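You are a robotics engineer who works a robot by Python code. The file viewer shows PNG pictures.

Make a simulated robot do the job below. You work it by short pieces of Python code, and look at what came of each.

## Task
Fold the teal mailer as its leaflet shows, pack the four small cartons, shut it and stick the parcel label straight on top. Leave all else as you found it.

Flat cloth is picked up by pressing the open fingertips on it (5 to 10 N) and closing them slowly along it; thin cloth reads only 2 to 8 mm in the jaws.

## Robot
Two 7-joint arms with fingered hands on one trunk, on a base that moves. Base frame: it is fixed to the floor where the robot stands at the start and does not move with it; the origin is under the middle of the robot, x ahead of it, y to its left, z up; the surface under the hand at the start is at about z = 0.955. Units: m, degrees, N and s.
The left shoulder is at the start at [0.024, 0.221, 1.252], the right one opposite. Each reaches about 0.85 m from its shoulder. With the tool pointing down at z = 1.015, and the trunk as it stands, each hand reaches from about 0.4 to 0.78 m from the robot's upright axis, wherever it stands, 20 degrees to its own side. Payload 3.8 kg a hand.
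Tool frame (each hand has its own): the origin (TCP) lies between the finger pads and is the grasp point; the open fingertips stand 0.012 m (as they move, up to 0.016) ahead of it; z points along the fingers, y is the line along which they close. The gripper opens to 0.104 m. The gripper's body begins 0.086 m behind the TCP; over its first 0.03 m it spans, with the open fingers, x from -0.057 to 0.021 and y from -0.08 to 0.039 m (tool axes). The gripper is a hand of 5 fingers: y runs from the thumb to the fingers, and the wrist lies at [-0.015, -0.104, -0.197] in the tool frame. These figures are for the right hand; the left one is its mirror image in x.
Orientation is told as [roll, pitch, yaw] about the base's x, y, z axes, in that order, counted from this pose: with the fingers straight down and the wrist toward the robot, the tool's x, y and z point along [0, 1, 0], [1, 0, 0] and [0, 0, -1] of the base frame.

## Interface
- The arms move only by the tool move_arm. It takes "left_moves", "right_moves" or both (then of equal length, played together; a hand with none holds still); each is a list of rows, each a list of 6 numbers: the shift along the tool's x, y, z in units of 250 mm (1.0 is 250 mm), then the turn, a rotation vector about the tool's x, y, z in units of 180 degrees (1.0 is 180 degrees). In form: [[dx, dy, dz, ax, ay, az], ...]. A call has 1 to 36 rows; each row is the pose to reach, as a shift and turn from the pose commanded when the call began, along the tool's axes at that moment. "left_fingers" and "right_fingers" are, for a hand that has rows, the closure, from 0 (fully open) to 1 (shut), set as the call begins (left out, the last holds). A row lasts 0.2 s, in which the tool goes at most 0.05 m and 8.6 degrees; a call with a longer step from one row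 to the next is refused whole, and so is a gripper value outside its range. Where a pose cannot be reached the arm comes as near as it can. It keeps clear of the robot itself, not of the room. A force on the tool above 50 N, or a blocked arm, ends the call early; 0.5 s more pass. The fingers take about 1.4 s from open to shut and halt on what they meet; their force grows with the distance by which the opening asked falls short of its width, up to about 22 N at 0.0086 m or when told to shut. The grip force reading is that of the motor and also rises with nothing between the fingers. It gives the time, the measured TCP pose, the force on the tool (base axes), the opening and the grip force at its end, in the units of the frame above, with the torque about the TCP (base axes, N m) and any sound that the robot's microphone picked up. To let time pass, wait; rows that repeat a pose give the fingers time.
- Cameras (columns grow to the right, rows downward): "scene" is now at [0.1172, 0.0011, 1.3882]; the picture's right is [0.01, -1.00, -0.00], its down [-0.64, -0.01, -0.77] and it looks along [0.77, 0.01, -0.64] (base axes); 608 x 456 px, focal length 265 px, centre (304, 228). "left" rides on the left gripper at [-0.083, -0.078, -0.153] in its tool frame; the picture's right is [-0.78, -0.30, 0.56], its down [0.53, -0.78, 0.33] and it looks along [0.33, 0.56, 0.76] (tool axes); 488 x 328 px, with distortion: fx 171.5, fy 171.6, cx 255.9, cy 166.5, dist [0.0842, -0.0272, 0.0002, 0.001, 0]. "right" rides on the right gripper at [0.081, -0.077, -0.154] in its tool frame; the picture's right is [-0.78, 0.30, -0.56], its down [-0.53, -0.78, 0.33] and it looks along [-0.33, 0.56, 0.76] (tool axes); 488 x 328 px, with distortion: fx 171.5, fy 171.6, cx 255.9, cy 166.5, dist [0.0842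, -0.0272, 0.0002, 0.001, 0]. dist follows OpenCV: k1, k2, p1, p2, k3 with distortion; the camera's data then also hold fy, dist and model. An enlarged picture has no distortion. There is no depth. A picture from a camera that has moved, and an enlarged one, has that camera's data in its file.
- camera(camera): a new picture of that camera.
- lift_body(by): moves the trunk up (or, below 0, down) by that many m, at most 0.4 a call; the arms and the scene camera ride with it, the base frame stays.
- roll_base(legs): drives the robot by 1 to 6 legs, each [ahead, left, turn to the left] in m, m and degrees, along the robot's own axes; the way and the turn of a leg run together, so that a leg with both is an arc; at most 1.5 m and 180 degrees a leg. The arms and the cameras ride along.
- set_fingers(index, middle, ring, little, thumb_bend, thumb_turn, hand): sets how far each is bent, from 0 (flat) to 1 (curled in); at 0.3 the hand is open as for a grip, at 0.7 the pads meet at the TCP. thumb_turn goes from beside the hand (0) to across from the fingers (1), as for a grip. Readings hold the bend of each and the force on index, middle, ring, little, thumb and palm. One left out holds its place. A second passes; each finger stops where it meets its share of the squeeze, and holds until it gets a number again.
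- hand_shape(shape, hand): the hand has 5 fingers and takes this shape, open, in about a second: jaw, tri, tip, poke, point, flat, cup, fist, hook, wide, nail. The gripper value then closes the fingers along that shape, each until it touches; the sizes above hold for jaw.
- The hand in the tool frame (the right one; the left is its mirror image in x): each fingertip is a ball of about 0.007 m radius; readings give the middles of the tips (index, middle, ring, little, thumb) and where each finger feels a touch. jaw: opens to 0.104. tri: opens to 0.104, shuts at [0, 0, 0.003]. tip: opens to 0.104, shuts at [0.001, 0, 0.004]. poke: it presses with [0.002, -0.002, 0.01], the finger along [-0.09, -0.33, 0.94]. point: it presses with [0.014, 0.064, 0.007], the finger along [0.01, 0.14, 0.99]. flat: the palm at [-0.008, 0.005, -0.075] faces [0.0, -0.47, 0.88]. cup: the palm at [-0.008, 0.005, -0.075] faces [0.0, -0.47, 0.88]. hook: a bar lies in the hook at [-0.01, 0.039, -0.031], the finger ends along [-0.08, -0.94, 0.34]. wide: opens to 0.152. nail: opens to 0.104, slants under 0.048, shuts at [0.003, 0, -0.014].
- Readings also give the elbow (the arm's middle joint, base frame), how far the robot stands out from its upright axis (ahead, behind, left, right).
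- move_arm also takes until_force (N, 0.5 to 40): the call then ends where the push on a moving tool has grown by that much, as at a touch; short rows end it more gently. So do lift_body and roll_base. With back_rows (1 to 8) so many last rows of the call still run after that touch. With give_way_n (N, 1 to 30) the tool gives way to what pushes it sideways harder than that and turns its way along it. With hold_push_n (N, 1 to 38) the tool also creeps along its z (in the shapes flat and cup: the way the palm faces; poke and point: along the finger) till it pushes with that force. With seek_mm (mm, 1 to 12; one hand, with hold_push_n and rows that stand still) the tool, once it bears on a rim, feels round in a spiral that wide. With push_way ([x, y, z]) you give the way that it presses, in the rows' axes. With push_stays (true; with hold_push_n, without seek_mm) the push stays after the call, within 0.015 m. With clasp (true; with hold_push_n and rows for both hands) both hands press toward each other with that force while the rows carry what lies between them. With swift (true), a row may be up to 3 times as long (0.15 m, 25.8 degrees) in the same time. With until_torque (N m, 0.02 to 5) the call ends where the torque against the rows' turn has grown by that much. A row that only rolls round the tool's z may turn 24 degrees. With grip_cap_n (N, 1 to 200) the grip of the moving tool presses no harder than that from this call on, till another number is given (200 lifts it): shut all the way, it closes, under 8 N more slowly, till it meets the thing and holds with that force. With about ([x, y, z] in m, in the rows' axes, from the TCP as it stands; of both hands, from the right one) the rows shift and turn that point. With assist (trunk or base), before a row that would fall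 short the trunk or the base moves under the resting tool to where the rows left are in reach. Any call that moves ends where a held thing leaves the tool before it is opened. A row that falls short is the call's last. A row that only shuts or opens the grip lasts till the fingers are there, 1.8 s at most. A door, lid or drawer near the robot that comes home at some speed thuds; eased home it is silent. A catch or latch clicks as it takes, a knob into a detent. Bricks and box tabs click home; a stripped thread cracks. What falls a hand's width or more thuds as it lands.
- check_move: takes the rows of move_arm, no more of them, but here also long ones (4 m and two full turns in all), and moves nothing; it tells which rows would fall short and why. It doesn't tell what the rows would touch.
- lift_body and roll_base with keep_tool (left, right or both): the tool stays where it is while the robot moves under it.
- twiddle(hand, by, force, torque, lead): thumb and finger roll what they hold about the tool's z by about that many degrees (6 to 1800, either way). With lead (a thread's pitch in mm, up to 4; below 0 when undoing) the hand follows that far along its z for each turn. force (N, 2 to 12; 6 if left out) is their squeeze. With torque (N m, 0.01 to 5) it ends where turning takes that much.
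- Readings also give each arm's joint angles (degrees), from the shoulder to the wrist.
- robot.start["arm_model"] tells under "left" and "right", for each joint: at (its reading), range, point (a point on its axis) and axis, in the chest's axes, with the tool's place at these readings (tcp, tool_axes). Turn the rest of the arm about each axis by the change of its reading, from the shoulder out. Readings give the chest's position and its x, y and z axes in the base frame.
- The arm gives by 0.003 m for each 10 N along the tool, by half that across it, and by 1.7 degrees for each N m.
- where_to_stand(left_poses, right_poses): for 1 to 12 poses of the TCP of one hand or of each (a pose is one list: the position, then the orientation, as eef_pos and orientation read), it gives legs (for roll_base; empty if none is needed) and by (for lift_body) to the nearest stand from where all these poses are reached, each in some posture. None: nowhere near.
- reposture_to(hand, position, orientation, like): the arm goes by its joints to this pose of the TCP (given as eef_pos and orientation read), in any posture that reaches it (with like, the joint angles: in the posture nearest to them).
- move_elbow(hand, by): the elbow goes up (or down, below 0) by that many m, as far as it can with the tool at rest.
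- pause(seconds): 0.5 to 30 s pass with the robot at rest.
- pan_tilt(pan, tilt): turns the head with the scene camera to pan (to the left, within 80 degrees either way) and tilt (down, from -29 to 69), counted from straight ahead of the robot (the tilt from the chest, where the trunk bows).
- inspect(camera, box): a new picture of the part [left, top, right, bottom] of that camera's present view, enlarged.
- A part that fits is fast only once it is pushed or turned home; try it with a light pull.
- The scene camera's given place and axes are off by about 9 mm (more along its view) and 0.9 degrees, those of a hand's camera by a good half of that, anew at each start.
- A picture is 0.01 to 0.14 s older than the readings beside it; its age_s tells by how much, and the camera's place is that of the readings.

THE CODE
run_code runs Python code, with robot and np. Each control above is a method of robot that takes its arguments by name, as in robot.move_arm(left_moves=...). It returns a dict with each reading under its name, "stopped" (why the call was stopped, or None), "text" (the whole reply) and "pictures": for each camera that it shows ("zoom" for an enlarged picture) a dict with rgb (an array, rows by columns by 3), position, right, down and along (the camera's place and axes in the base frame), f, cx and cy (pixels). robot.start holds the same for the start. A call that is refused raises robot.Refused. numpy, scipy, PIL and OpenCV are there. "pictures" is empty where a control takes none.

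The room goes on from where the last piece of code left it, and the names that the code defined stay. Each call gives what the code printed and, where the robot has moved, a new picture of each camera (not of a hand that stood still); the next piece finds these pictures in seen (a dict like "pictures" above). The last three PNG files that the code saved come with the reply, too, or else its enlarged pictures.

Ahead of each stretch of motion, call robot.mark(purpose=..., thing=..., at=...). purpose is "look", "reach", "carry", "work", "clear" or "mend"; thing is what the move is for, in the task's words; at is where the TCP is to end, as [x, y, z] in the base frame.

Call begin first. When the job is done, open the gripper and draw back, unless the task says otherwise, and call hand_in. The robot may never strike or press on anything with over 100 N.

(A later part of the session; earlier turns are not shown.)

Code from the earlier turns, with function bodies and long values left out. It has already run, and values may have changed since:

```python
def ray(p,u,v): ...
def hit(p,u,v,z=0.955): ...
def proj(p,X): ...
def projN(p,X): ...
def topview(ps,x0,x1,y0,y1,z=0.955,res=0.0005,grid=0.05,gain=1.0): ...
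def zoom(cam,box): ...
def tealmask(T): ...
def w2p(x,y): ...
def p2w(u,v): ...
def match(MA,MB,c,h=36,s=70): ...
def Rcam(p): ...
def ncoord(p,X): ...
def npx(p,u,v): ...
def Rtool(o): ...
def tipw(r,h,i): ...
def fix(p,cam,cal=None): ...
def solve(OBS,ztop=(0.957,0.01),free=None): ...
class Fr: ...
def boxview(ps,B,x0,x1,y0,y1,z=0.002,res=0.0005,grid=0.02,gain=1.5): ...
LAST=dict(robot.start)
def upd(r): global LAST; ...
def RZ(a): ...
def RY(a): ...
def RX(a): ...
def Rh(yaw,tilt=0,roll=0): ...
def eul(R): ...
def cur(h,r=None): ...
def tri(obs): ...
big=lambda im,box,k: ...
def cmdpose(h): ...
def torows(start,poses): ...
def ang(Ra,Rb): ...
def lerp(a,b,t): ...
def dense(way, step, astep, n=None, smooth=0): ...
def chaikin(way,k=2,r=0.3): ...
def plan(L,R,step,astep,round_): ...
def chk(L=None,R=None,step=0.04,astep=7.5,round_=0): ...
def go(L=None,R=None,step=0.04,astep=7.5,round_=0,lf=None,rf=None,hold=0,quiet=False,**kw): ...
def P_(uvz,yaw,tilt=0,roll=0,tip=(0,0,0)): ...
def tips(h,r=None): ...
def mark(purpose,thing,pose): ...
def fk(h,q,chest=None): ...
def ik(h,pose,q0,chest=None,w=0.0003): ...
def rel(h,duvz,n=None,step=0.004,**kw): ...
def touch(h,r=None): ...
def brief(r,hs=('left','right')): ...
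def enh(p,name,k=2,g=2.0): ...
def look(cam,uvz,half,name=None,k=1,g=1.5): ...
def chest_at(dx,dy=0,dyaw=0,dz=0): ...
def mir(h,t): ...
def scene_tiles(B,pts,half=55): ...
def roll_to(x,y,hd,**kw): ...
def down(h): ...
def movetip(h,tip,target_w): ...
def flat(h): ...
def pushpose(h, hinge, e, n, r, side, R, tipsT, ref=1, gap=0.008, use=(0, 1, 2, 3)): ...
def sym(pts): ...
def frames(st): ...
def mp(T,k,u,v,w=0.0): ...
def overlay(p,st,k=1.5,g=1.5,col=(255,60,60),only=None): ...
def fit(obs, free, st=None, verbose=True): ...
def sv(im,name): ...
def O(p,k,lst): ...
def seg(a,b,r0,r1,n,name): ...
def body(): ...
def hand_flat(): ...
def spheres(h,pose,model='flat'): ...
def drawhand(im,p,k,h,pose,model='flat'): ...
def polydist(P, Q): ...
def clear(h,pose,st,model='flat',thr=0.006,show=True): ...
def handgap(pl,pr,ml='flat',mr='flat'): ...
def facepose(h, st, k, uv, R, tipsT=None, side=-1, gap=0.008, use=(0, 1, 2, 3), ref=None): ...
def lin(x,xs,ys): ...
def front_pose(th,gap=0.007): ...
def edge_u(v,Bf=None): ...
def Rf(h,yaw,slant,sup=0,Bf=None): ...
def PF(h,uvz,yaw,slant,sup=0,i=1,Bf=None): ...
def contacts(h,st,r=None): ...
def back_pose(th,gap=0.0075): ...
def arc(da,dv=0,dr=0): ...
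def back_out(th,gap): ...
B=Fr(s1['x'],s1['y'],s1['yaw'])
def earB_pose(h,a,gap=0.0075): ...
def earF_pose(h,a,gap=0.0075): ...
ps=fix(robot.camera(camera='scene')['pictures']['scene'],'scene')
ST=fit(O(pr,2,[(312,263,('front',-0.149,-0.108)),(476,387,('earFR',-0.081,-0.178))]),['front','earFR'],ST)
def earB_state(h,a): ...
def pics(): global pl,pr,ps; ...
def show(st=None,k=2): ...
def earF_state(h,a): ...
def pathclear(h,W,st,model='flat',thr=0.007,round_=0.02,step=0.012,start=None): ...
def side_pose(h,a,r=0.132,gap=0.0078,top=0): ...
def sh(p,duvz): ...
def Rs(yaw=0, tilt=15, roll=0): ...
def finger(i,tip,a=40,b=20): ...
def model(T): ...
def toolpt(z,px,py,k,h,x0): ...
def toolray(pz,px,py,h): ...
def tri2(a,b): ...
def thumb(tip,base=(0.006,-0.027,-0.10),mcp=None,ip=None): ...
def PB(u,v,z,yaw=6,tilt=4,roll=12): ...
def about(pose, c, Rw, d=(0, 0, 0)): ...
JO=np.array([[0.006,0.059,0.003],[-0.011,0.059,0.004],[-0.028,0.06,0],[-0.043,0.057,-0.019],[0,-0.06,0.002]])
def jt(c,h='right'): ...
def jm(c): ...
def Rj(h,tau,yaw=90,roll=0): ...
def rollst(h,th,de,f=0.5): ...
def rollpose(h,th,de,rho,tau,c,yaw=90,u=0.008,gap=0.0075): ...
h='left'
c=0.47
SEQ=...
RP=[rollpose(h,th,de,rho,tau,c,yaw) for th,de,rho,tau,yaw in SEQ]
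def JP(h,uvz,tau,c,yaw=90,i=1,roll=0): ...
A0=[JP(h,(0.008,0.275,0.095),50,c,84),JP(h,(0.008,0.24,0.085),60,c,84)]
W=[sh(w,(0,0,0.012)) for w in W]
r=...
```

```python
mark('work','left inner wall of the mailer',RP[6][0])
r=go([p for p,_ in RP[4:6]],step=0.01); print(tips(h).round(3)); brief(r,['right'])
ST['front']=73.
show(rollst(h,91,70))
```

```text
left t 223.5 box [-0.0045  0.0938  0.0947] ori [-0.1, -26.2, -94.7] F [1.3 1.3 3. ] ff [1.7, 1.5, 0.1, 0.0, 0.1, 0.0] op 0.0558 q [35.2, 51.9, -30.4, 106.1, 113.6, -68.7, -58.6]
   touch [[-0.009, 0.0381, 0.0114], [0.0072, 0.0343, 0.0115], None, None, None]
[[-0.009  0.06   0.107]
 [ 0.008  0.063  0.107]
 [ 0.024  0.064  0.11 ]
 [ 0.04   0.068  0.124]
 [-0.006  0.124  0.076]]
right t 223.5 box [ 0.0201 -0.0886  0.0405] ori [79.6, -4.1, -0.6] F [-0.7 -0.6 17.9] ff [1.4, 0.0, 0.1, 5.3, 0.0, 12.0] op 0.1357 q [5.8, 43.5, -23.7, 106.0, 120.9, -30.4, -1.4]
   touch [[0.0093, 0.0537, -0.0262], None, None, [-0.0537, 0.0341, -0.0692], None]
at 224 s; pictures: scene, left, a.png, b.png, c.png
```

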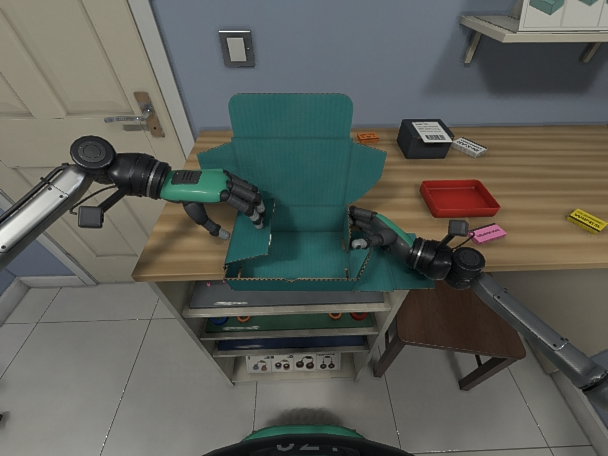

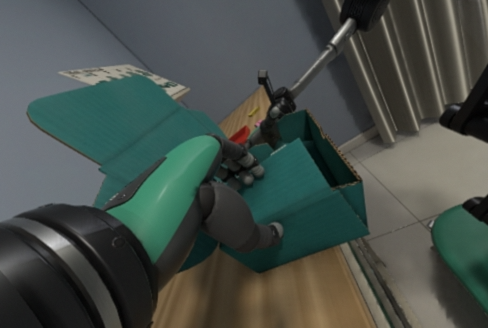

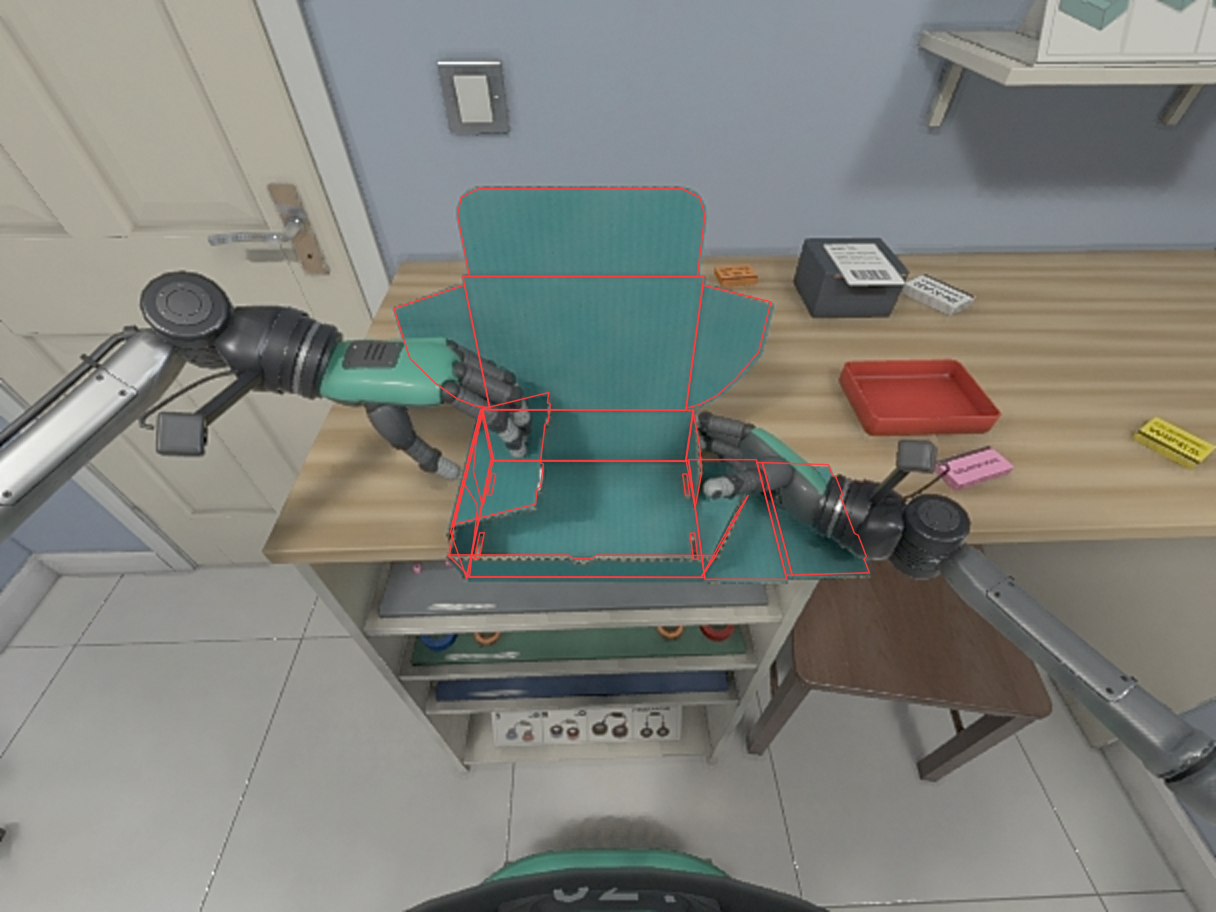

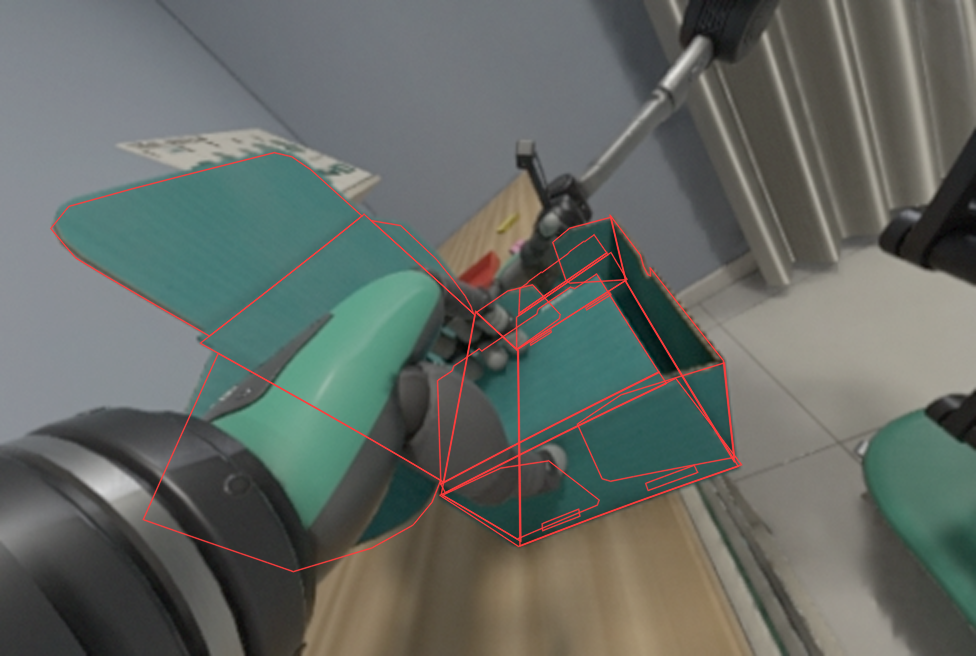

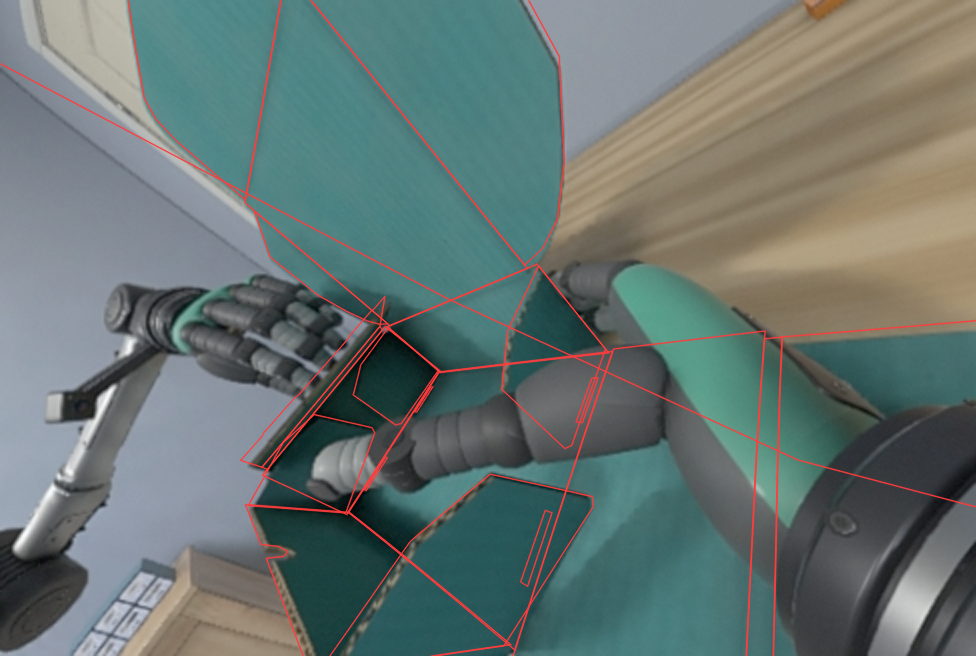

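```python
z1=look('scene',(-0.07,0.10,0.07),38,'a.png',1.6,1.9)
z2=look('left',(-0.07,0.108,0.076),35,'b.png',2,1.9)
z3=look('right',(-0.03,0.108,0.05),50,'c.png',2,2.4)
```

```text
at 224 s; pictures: a.png, b.png, c.png
```

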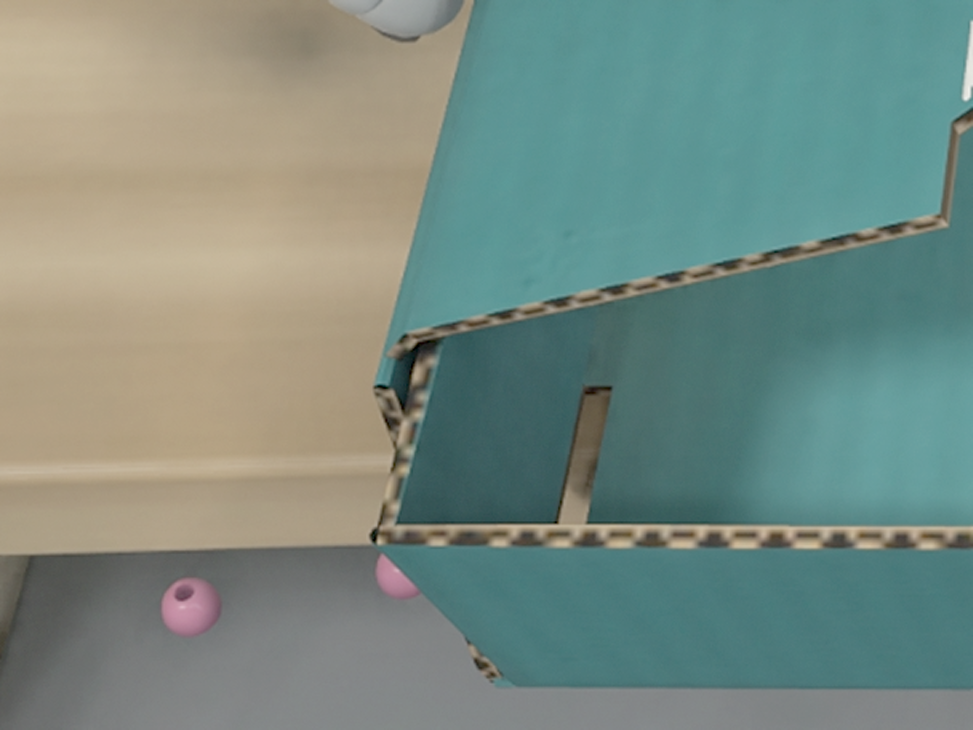

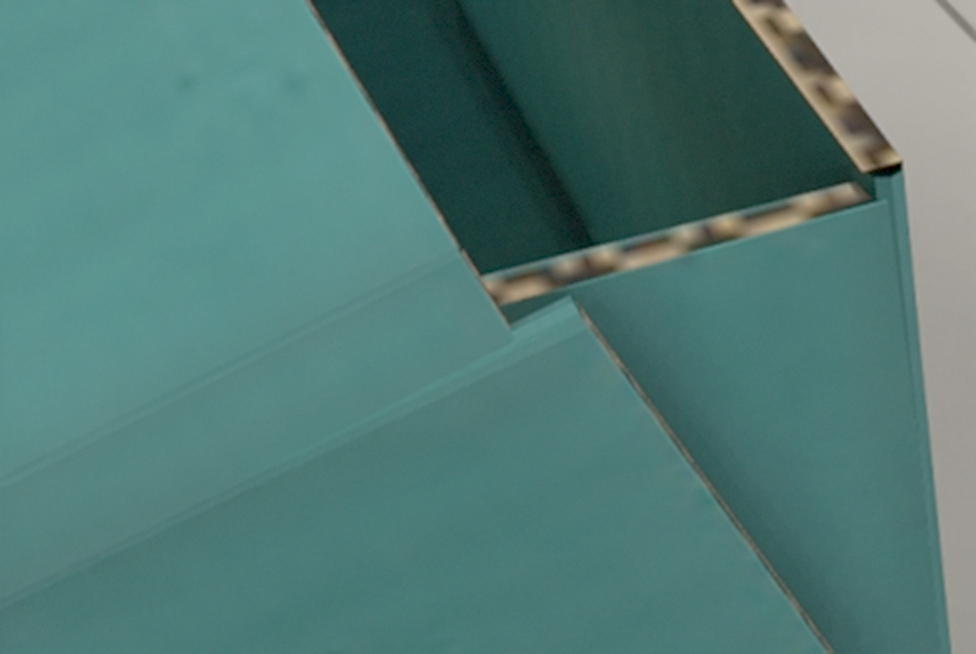

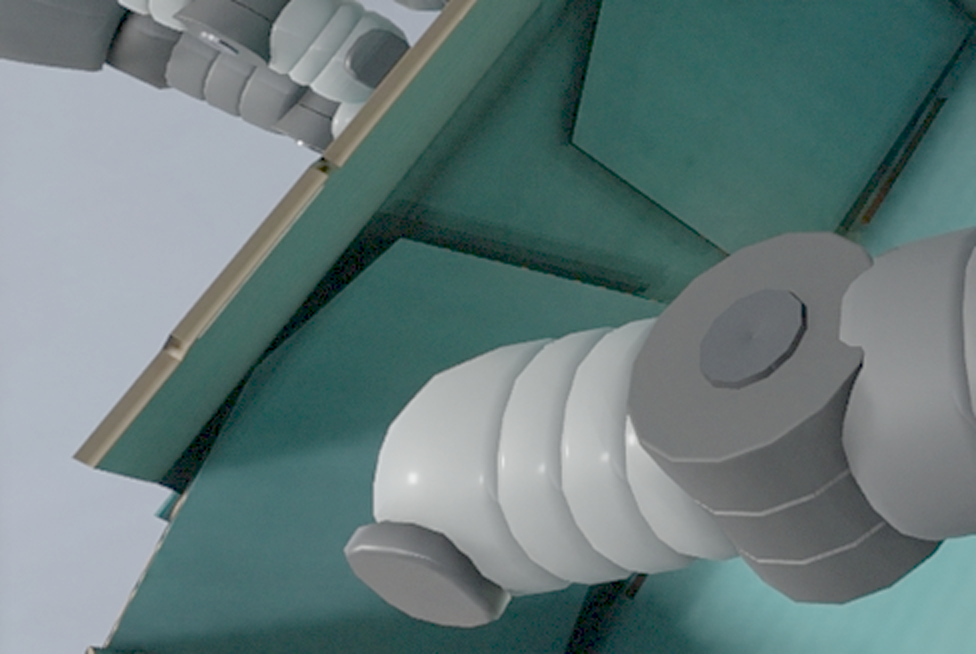

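```python
r=go([p for p,_ in RP[6:8]],step=0.008,until_force=8); print(tips(h).round(3)); brief(r,['right'])
pics(); sv(overlay(ps,rollst(h,91,115),2),'a.png')
z1=look('scene',(-0.07,0.10,0.07),38,'b.png',1.6,1.9)
z2=look('left',(-0.07,0.108,0.076),45,'c.png',2,1.9)
```

```text
STOPPED: stopped in row 5 (left hand): the force on the tool changed by as much as was asked; the commanded pose now lies on the row's line, as far along as th
left t 225.4 box [-0.0031  0.088   0.0777] ori [0.7, -18.5, -97.2] F [0.3 1.1 4.5] ff [0.0, 4.4, 0.0, 0.0, 0.1, 0.1] op 0.055 q [40.3, 49.9, -35.5, 105.3, 106.5, -72.2, -55.8]
   touch [None, [0.0081, 0.0356, 0.0132], None, None, None]
[[-0.009  0.054  0.085]
 [ 0.008  0.052  0.085]
 [ 0.024  0.055  0.089]
 [ 0.04   0.057  0.104]
 [-0.003  0.121  0.064]]
STOPPED: stopped in row 5 (left hand): the force on the tool changed by as much as was asked; the commanded pose now lies on the row's line, as far along as th
right t 225.4 box [ 0.0199 -0.0887  0.0405] ori [79.8, -4.1, -0.5] F [ 0.4  1.2 17.5] ff [1.4, 0.1, 0.0, 5.2, 0.1, 11.9] op 0.1357 q [5.9, 43.5, -23.6, 105.9, 121.0, -30.5, -1.5]
   touch [[0.0083, 0.0542, -0.0261], None, None, [-0.054, 0.0346, -0.0701], None]
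at 225 s; pictures: scene, left, a.png, b.png, c.png
```

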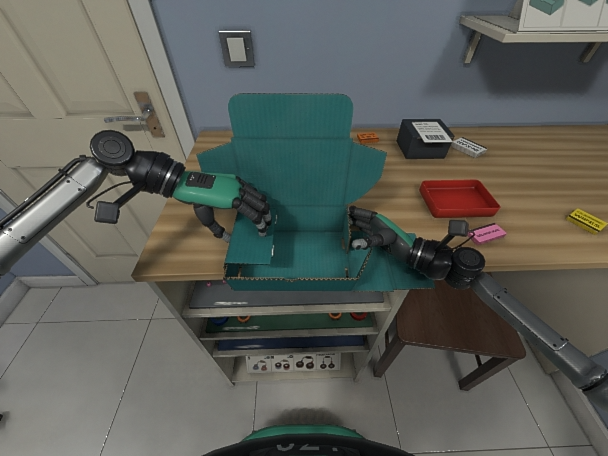

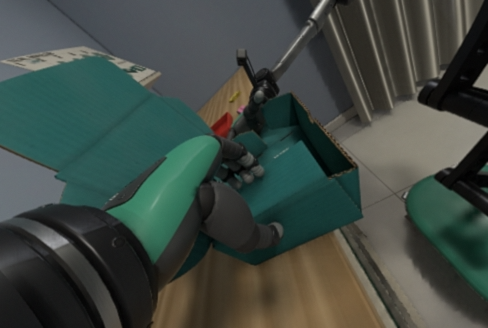

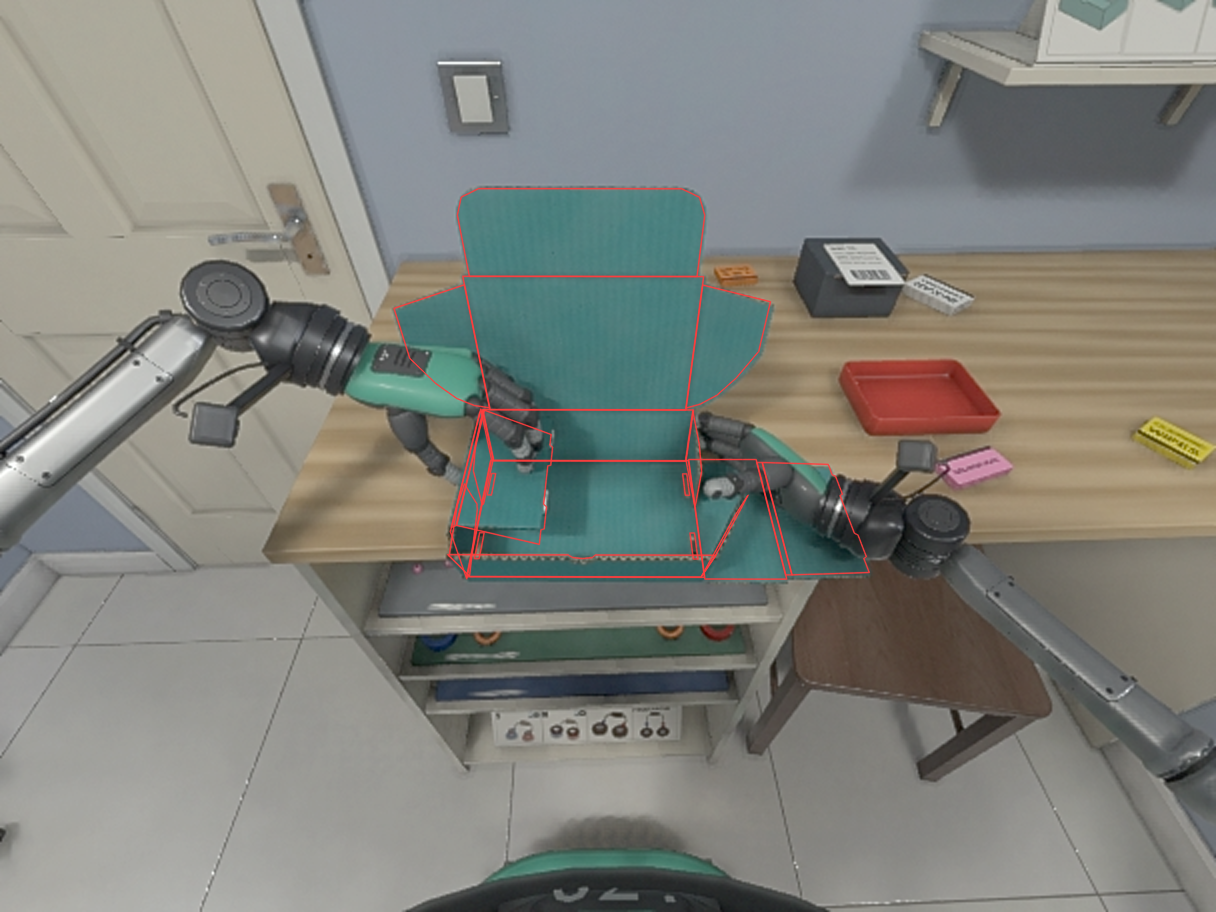

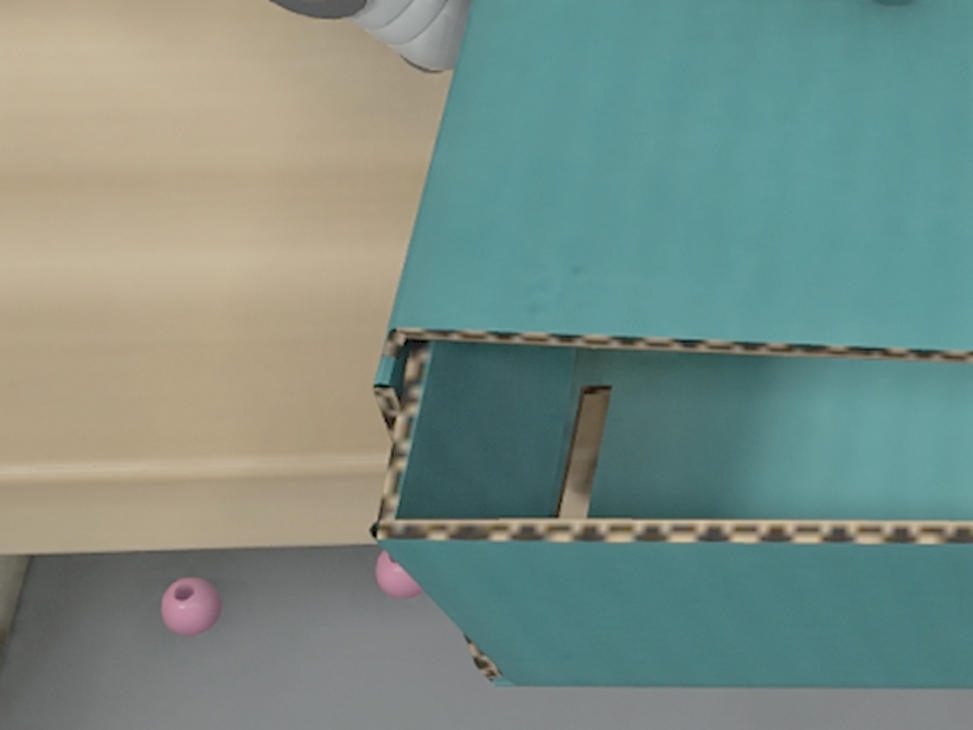

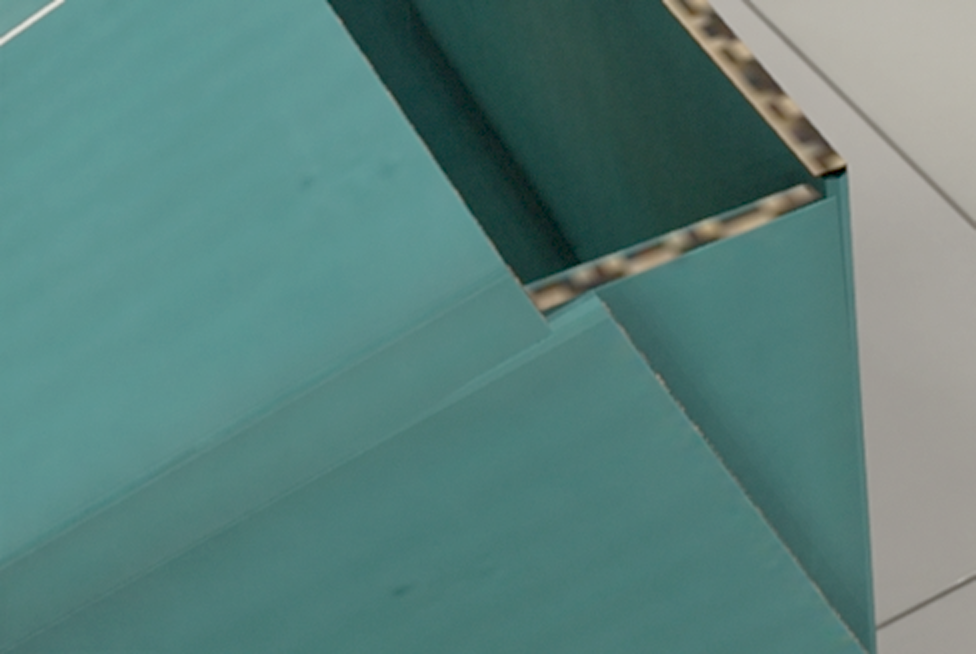

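```python
h='left'
def JT(h,th,tip,c,roll=0):
    # pose with the thumb tip at th and the middle tip toward tip (box frame)
    d=np.array(tip)-np.array(th); yaw=np.degrees(np.arctan2(d[1],d[0])); tau=np.degrees(np.arctan2(d[2],np.hypot(d[0],d[1])))
    T=jt(c,h); e=T[1]-T[4]; off=np.degrees(np.arctan2(e[0],e[1]))
    R=B.R@Rh(yaw-off,tau+np.degrees(np.arctan2(e[2],e[1])),roll)
    return B.w(th)-R@T[4],R
q=np.array(LAST['left_joint angles'],float)
stj=dict(rollst(h,91,85,0.25),front=73)
cand=[((-0.04,0.124,0.066),(-0.025,0.056,0.092)),((-0.075,0.125,0.066),(-0.045,0.062,0.092)),((-0.098,0.123,0.064),(-0.052,0.07,0.091)),((-0.107,0.108,0.062),(-0.05,0.066,0.091)),((-0.103,0.101,0.062),(-0.046,0.06,0.091))]
Ws=[JT(h,a,b,c) for a,b in cand]
for p in Ws:
    q,e1,e2=ik(h,p,q); print(B.l(p[0]+jt(c,h)@p[1].T).round(3).tolist(),q.round(),round(e1,4),round(e2,1)); clear(h,p,stj,jm(c),thr=0.004)
chk(Ws);
```

```text
[[-0.042, 0.058, 0.091], [-0.025, 0.059, 0.091], [-0.009, 0.061, 0.095], [0.006, 0.068, 0.109], [-0.04, 0.124, 0.066]] [ 31.  57. -31. 115. 110. -65. -54.] 0.0 0.0
    innerL/index -4 [-0.042, 0.243, -0.004] innerL/ring 0 [-0.009, 0.24, -0.008] innerL/middle -4 [-0.025, 0.242, -0.004]
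[[-0.062, 0.06, 0.091], [-0.046, 0.065, 0.09], [-0.03, 0.07, 0.095], [-0.017, 0.081, 0.109], [-0.075, 0.125, 0.066]] [ 20.  71. -27. 129. 106. -46. -42.] 0.0 0.0
    innerL/index -4 [-0.062, 0.24, -0.004] innerL/ring 1 [-0.03, 0.231, -0.009] innerL/middle -4 [-0.046, 0.236, -0.004]
[[-0.068, 0.064, 0.09], [-0.054, 0.073, 0.089], [-0.04, 0.083, 0.093], [-0.031, 0.096, 0.108], [-0.098, 0.123, 0.064]] [ 14.  87. -29. 141.  86. -24. -13.] 0.0 0.0
    innerL/index -5 [-0.068, 0.236, -0.003] innerL/ring 0 [-0.04, 0.218, -0.008] innerL/middle -5 [-0.054, 0.227, -0.003]
[[-0.066, 0.058, 0.089], [-0.054, 0.07, 0.089], [-0.042, 0.082, 0.093], [-0.036, 0.097, 0.107], [-0.107, 0.108, 0.062]] [ 124.   84. -142.  144.   43.  -18.   38.] 0.0129 3.4
    innerL/index -6 [-0.066, 0.243, -0.002] innerL/ring -1 [-0.042, 0.219, -0.007] innerL/middle -5 [-0.054, 0.231, -0.003]
[[-0.061, 0.051, 0.089], [-0.049, 0.063, 0.089], [-0.038, 0.076, 0.093], [-0.032, 0.091, 0.107], [-0.103, 0.101, 0.062]] [ 128.   80. -147.  144.   31.  -18.   53.] 0.0123 3.2
    front/thumb 1 [-0.15, 0.103, -0.01] earFL/thumb 2  innerL/index -6 [-0.061, 0.249, -0.002] innerL/ring -1 [-0.038, 0.225, -0.007] innerL/middle -6 [-0.049, 0.237, -0.002]
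7 rows: left hand would fall short: row 7 (row 7: joint 4 at its end (1 is at the shoulder); short by 0.013 m and 9.0 degrees; the last pose is in reach with the trunk moved by 0.05 m; with assist the robot looks for a place from which the rows are in reach)
left fingertips at the last pose, as now bent (base frame): [[0.317, 0.231, 1.044], [0.331, 0.241, 1.043], [0.342, 0.253, 1.047], [0.352, 0.265, 1.06], [0.281, 0.286, 1.017]]
at 225 s; pictures: scene
```

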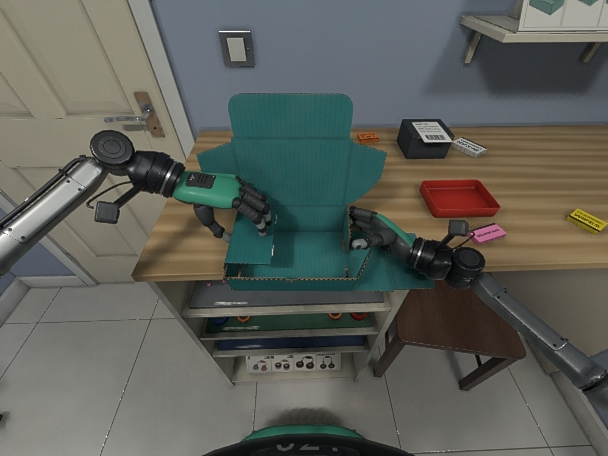

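```python
r=upd(robot.move_arm(left_moves=[[0]*6]*2,hold_push_n=7.5,push_way=down('left'),push_stays=True)); brief(r,['left'])
C0=PB(-0.012,-0.094,0.047,3,9,-4)
mark('reach','front and back walls of the mailer',C0)
r=upd(robot.set_fingers(index=0.04,middle=0.04,ring=0.04,thumb_bend=0.0,thumb_turn=0.6,hand='right')); brief(r); print(tips('right').round(3),r['right_fingertips'],r['right_bend'])
show(dict(rollst('left',91,96,0.1),back=75))
```

```text
left t 226.3 box [-0.0022  0.0873  0.0767] ori [0.8, -18.5, -97.2] F [0.7 1.2 4.5] ff [0.0, 4.8, 0.0, 0.0, 0.0, 0.0] op 0.0552 q [40.1, 49.9, -35.5, 105.2, 106.5, -72.1, -56.1]
   touch [None, [0.0077, 0.0344, 0.0122], None, None, None]
left t 227.7 box [-0.0023  0.0868  0.0748] ori [0.8, -18.6, -97.5] F [-0.7 -0.6  6.4] ff [0.0, 6.4, 0.0, 0.0, 0.3, 0.0] op 0.0554 q [39.9, 49.7, -35.6, 105.0, 106.5, -72.1, -56.4]
   touch [None, [0.0086, 0.0344, 0.0105], None, None, [0.0, -0.0294, 0.0048]]
right t 227.7 box [ 0.0201 -0.0899  0.0416] ori [79.6, -4.2, -0.3] F [ 1.3  0.1 16.6] ff [0.1, 0.0, 0.0, 5.1, 0.0, 11.9] op 0.1429 q [6.0, 43.4, -23.7, 105.7, 121.0, -30.9, -1.7]
   touch [None, None, None, [-0.0542, 0.0327, -0.0696], None]
[[ 0.096 -0.086  0.057]
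 [ 0.1   -0.084  0.037]
 [ 0.101 -0.093  0.019]
 [ 0.105 -0.126  0.01 ]
 [-0.054 -0.109  0.1  ]] [[0.0091, 0.0764, -0.0065], [-0.0106, 0.0792, -0.002], [-0.0297, 0.0777, -0.0073], [-0.0454, 0.0775, -0.0387], [0.0614, -0.0714, -0.0213]] [0.19, 0.18, 0.17, 0.0, 0.12, 0.56]
at 228 s; pictures: scene, right, left, a.png, b.png, c.png
```

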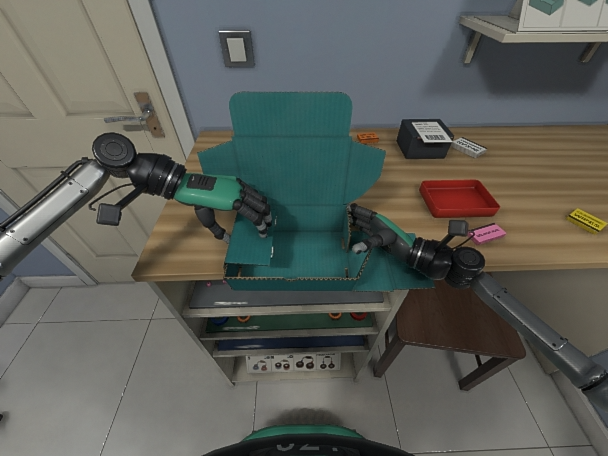

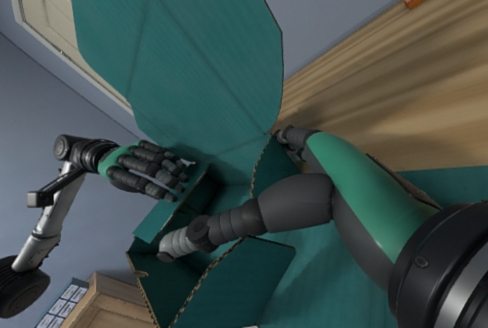

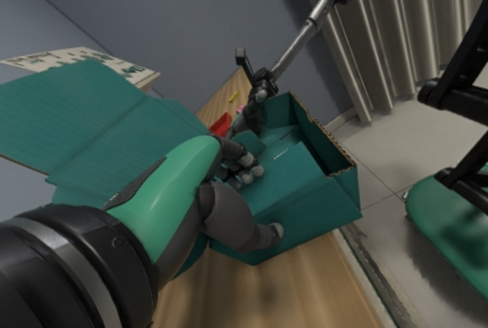

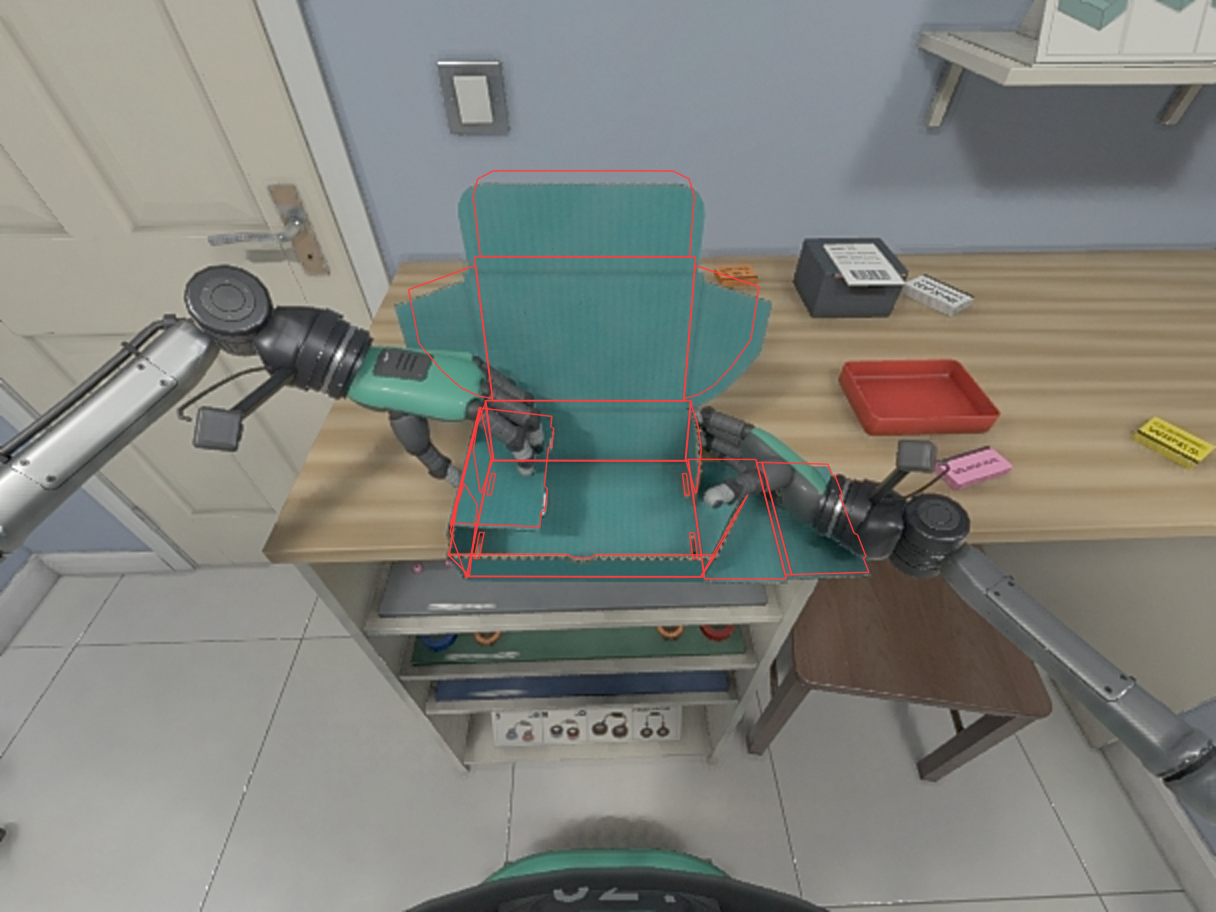

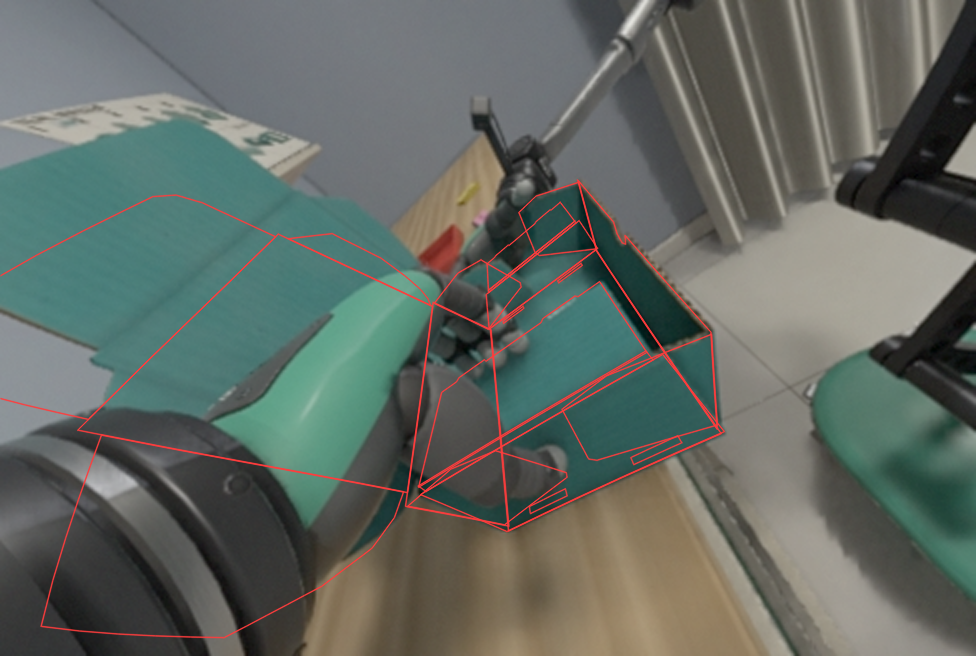

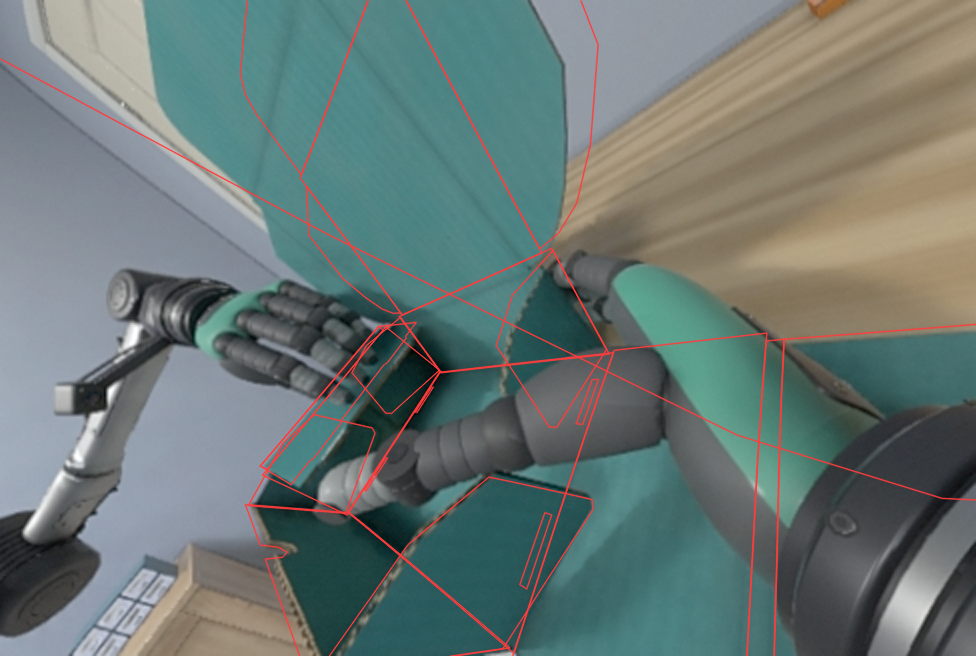

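```python
h='right'
p,R=cur(h); p0=cmdpose(h)
W=[PB(0.019,-0.090,0.050,5.5,9,-4),PB(0.008,-0.094,0.051,4,9,-4)]
r=go(R=W,step=0.003,grip_cap_n=10,hold=2); print(tips('right').round(3),r['right_fingertips'],r['right_bend']); brief(r,['left'])
```

```text
right t 230.2 box [ 0.0093 -0.0939  0.0472] ori [83.1, -2.7, -2.1] F [1.8 0.9 3.3] ff [0.0, 0.0, 0.0, 0.6, 0.0, 2.8] op 0.1565 q [1.0, 43.5, -20.5, 109.0, 123.3, -29.5, -1.4]
   touch [None, None, None, [-0.0552, 0.036, -0.069], None]
[[ 0.101 -0.105  0.064]
 [ 0.11  -0.101  0.043]
 [ 0.105 -0.108  0.022]
 [ 0.092 -0.131  0.011]
 [-0.066 -0.114  0.105]] [[0.0097, 0.091, -0.0204], [-0.0109, 0.0995, -0.015], [-0.032, 0.0929, -0.0189], [-0.0453, 0.0777, -0.0388], [0.0596, -0.0737, -0.021]] [0.06, 0.04, 0.04, 0.0, 0.1, 0.55]
left t 230.2 box [-0.0041  0.0866  0.0747] ori [0.7, -18.7, -97.5] F [-2.5  0.5  7. ] ff [0.1, 7.1, 0.1, 0.0, 0.5, 0.1] op 0.0552 q [39.9, 49.7, -35.5, 105.0, 106.6, -72.2, -56.5]
   touch [None, [0.0091, 0.034, 0.0124], None, None, [0.0003, -0.0294, 0.0048]]
at 230 s; pictures: scene, right
```

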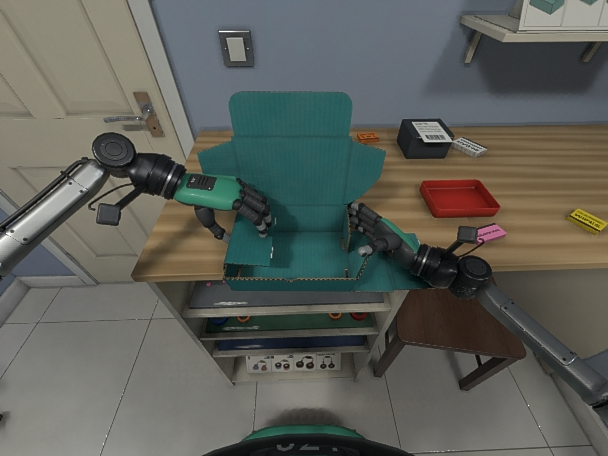

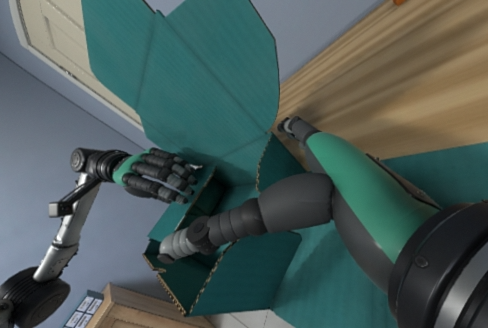

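```python
show(dict(rollst('left',91,100,0.1),back=87,front=74))
```

```text
at 230 s; pictures: a.png, b.png, c.png
```

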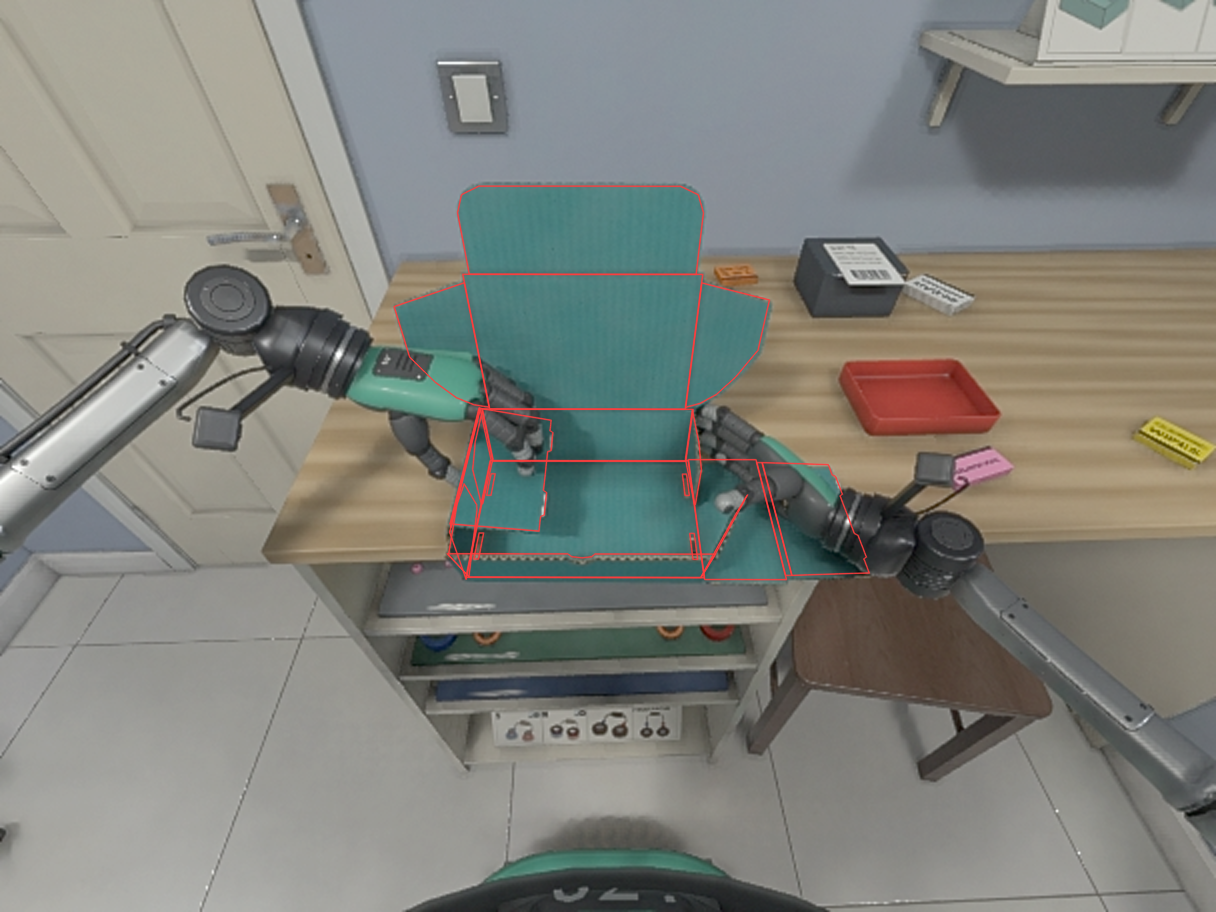

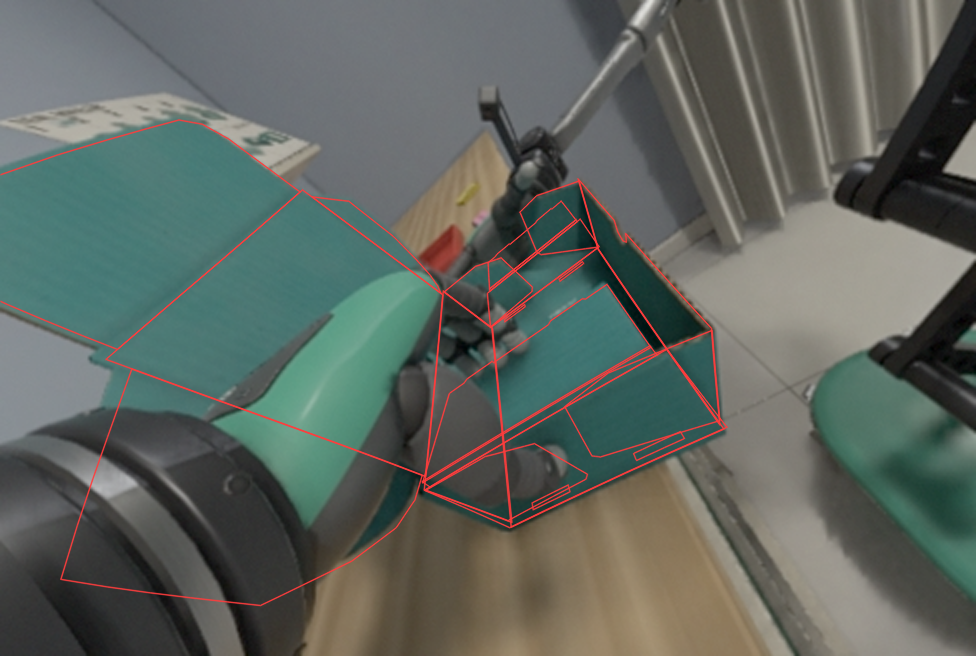

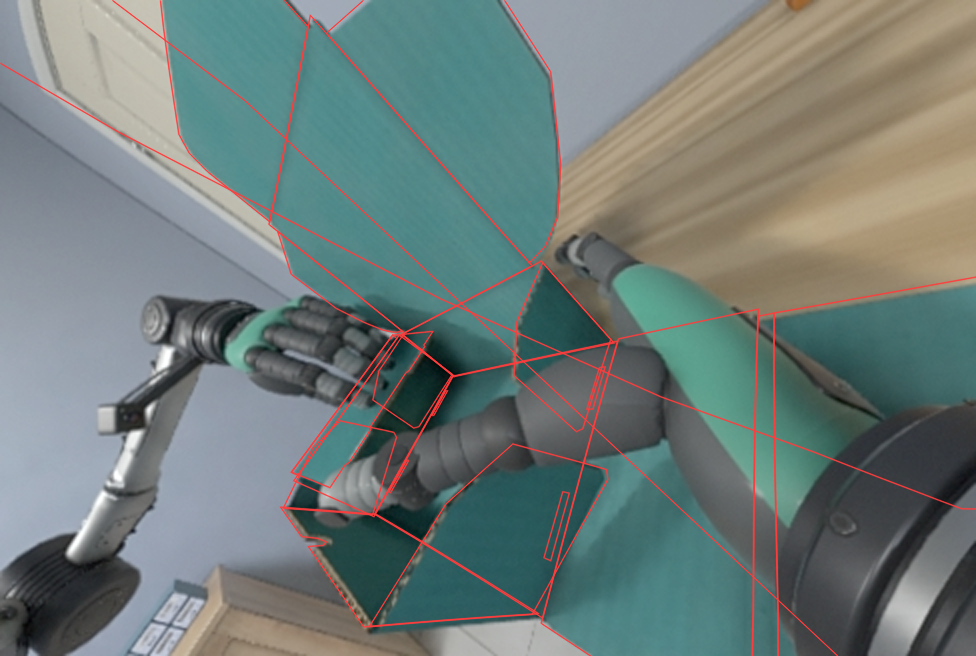

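```python
W=[PB(0.007,-0.096,0.056,4,8,-2),PB(-0.006,-0.097,0.056,3,8,-2),PB(-0.012,-0.096,0.049,2,8,-3)]
r=go(R=W,step=0.005); print(tips('right').round(3),r['right_fingertips'],r['right_bend'])
if not r.get('stopped') and np.linalg.norm(r['right_wrist_force'])<4 and r['right_finger forces'][4]<0.6:
    r=upd(robot.set_fingers(thumb_bend=0.0,thumb_turn=1.0,hand='right')); print(r['right_fingertips'][4],r['right_bend'],r['right_finger forces'])
    r=upd(robot.move_arm(right_moves=[[0]*6]*8,hold_push_n=17,push_way=down('right'),push_stays=True)); brief(r); print(tips('right').round(3),r['right_fingertips'],r['right_bend'])
show(dict(rollst('left',91,100,0.1),back=88,front=74))
```

```text
STOPPED: stopped in row 3 (right hand): the held thing left the tool; the commanded pose is now the measured one
right t 231.1 box [ 0.0057 -0.0956  0.0491] ori [82.6, -2.3, -2.9] F [-0.6  0.   0.1] ff [0.0, 0.1, 0.1, 0.0, 0.1, 0.0] op 0.1548 q [0.4, 45.0, -20.7, 110.7, 122.2, -27.4, 0.5]
[[ 0.095 -0.104  0.066]
 [ 0.108 -0.104  0.044]
 [ 0.101 -0.112  0.024]
 [ 0.088 -0.134  0.012]
 [-0.069 -0.114  0.108]] [[0.0112, 0.089, -0.0169], [-0.0114, 0.1008, -0.014], [-0.032, 0.0929, -0.0189], [-0.0453, 0.0777, -0.0388], [0.0596, -0.0737, -0.021]] [0.07, 0.04, 0.04, 0.0, 0.09, 0.55]
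at 231 s; pictures: scene, a.png, b.png, c.png
```

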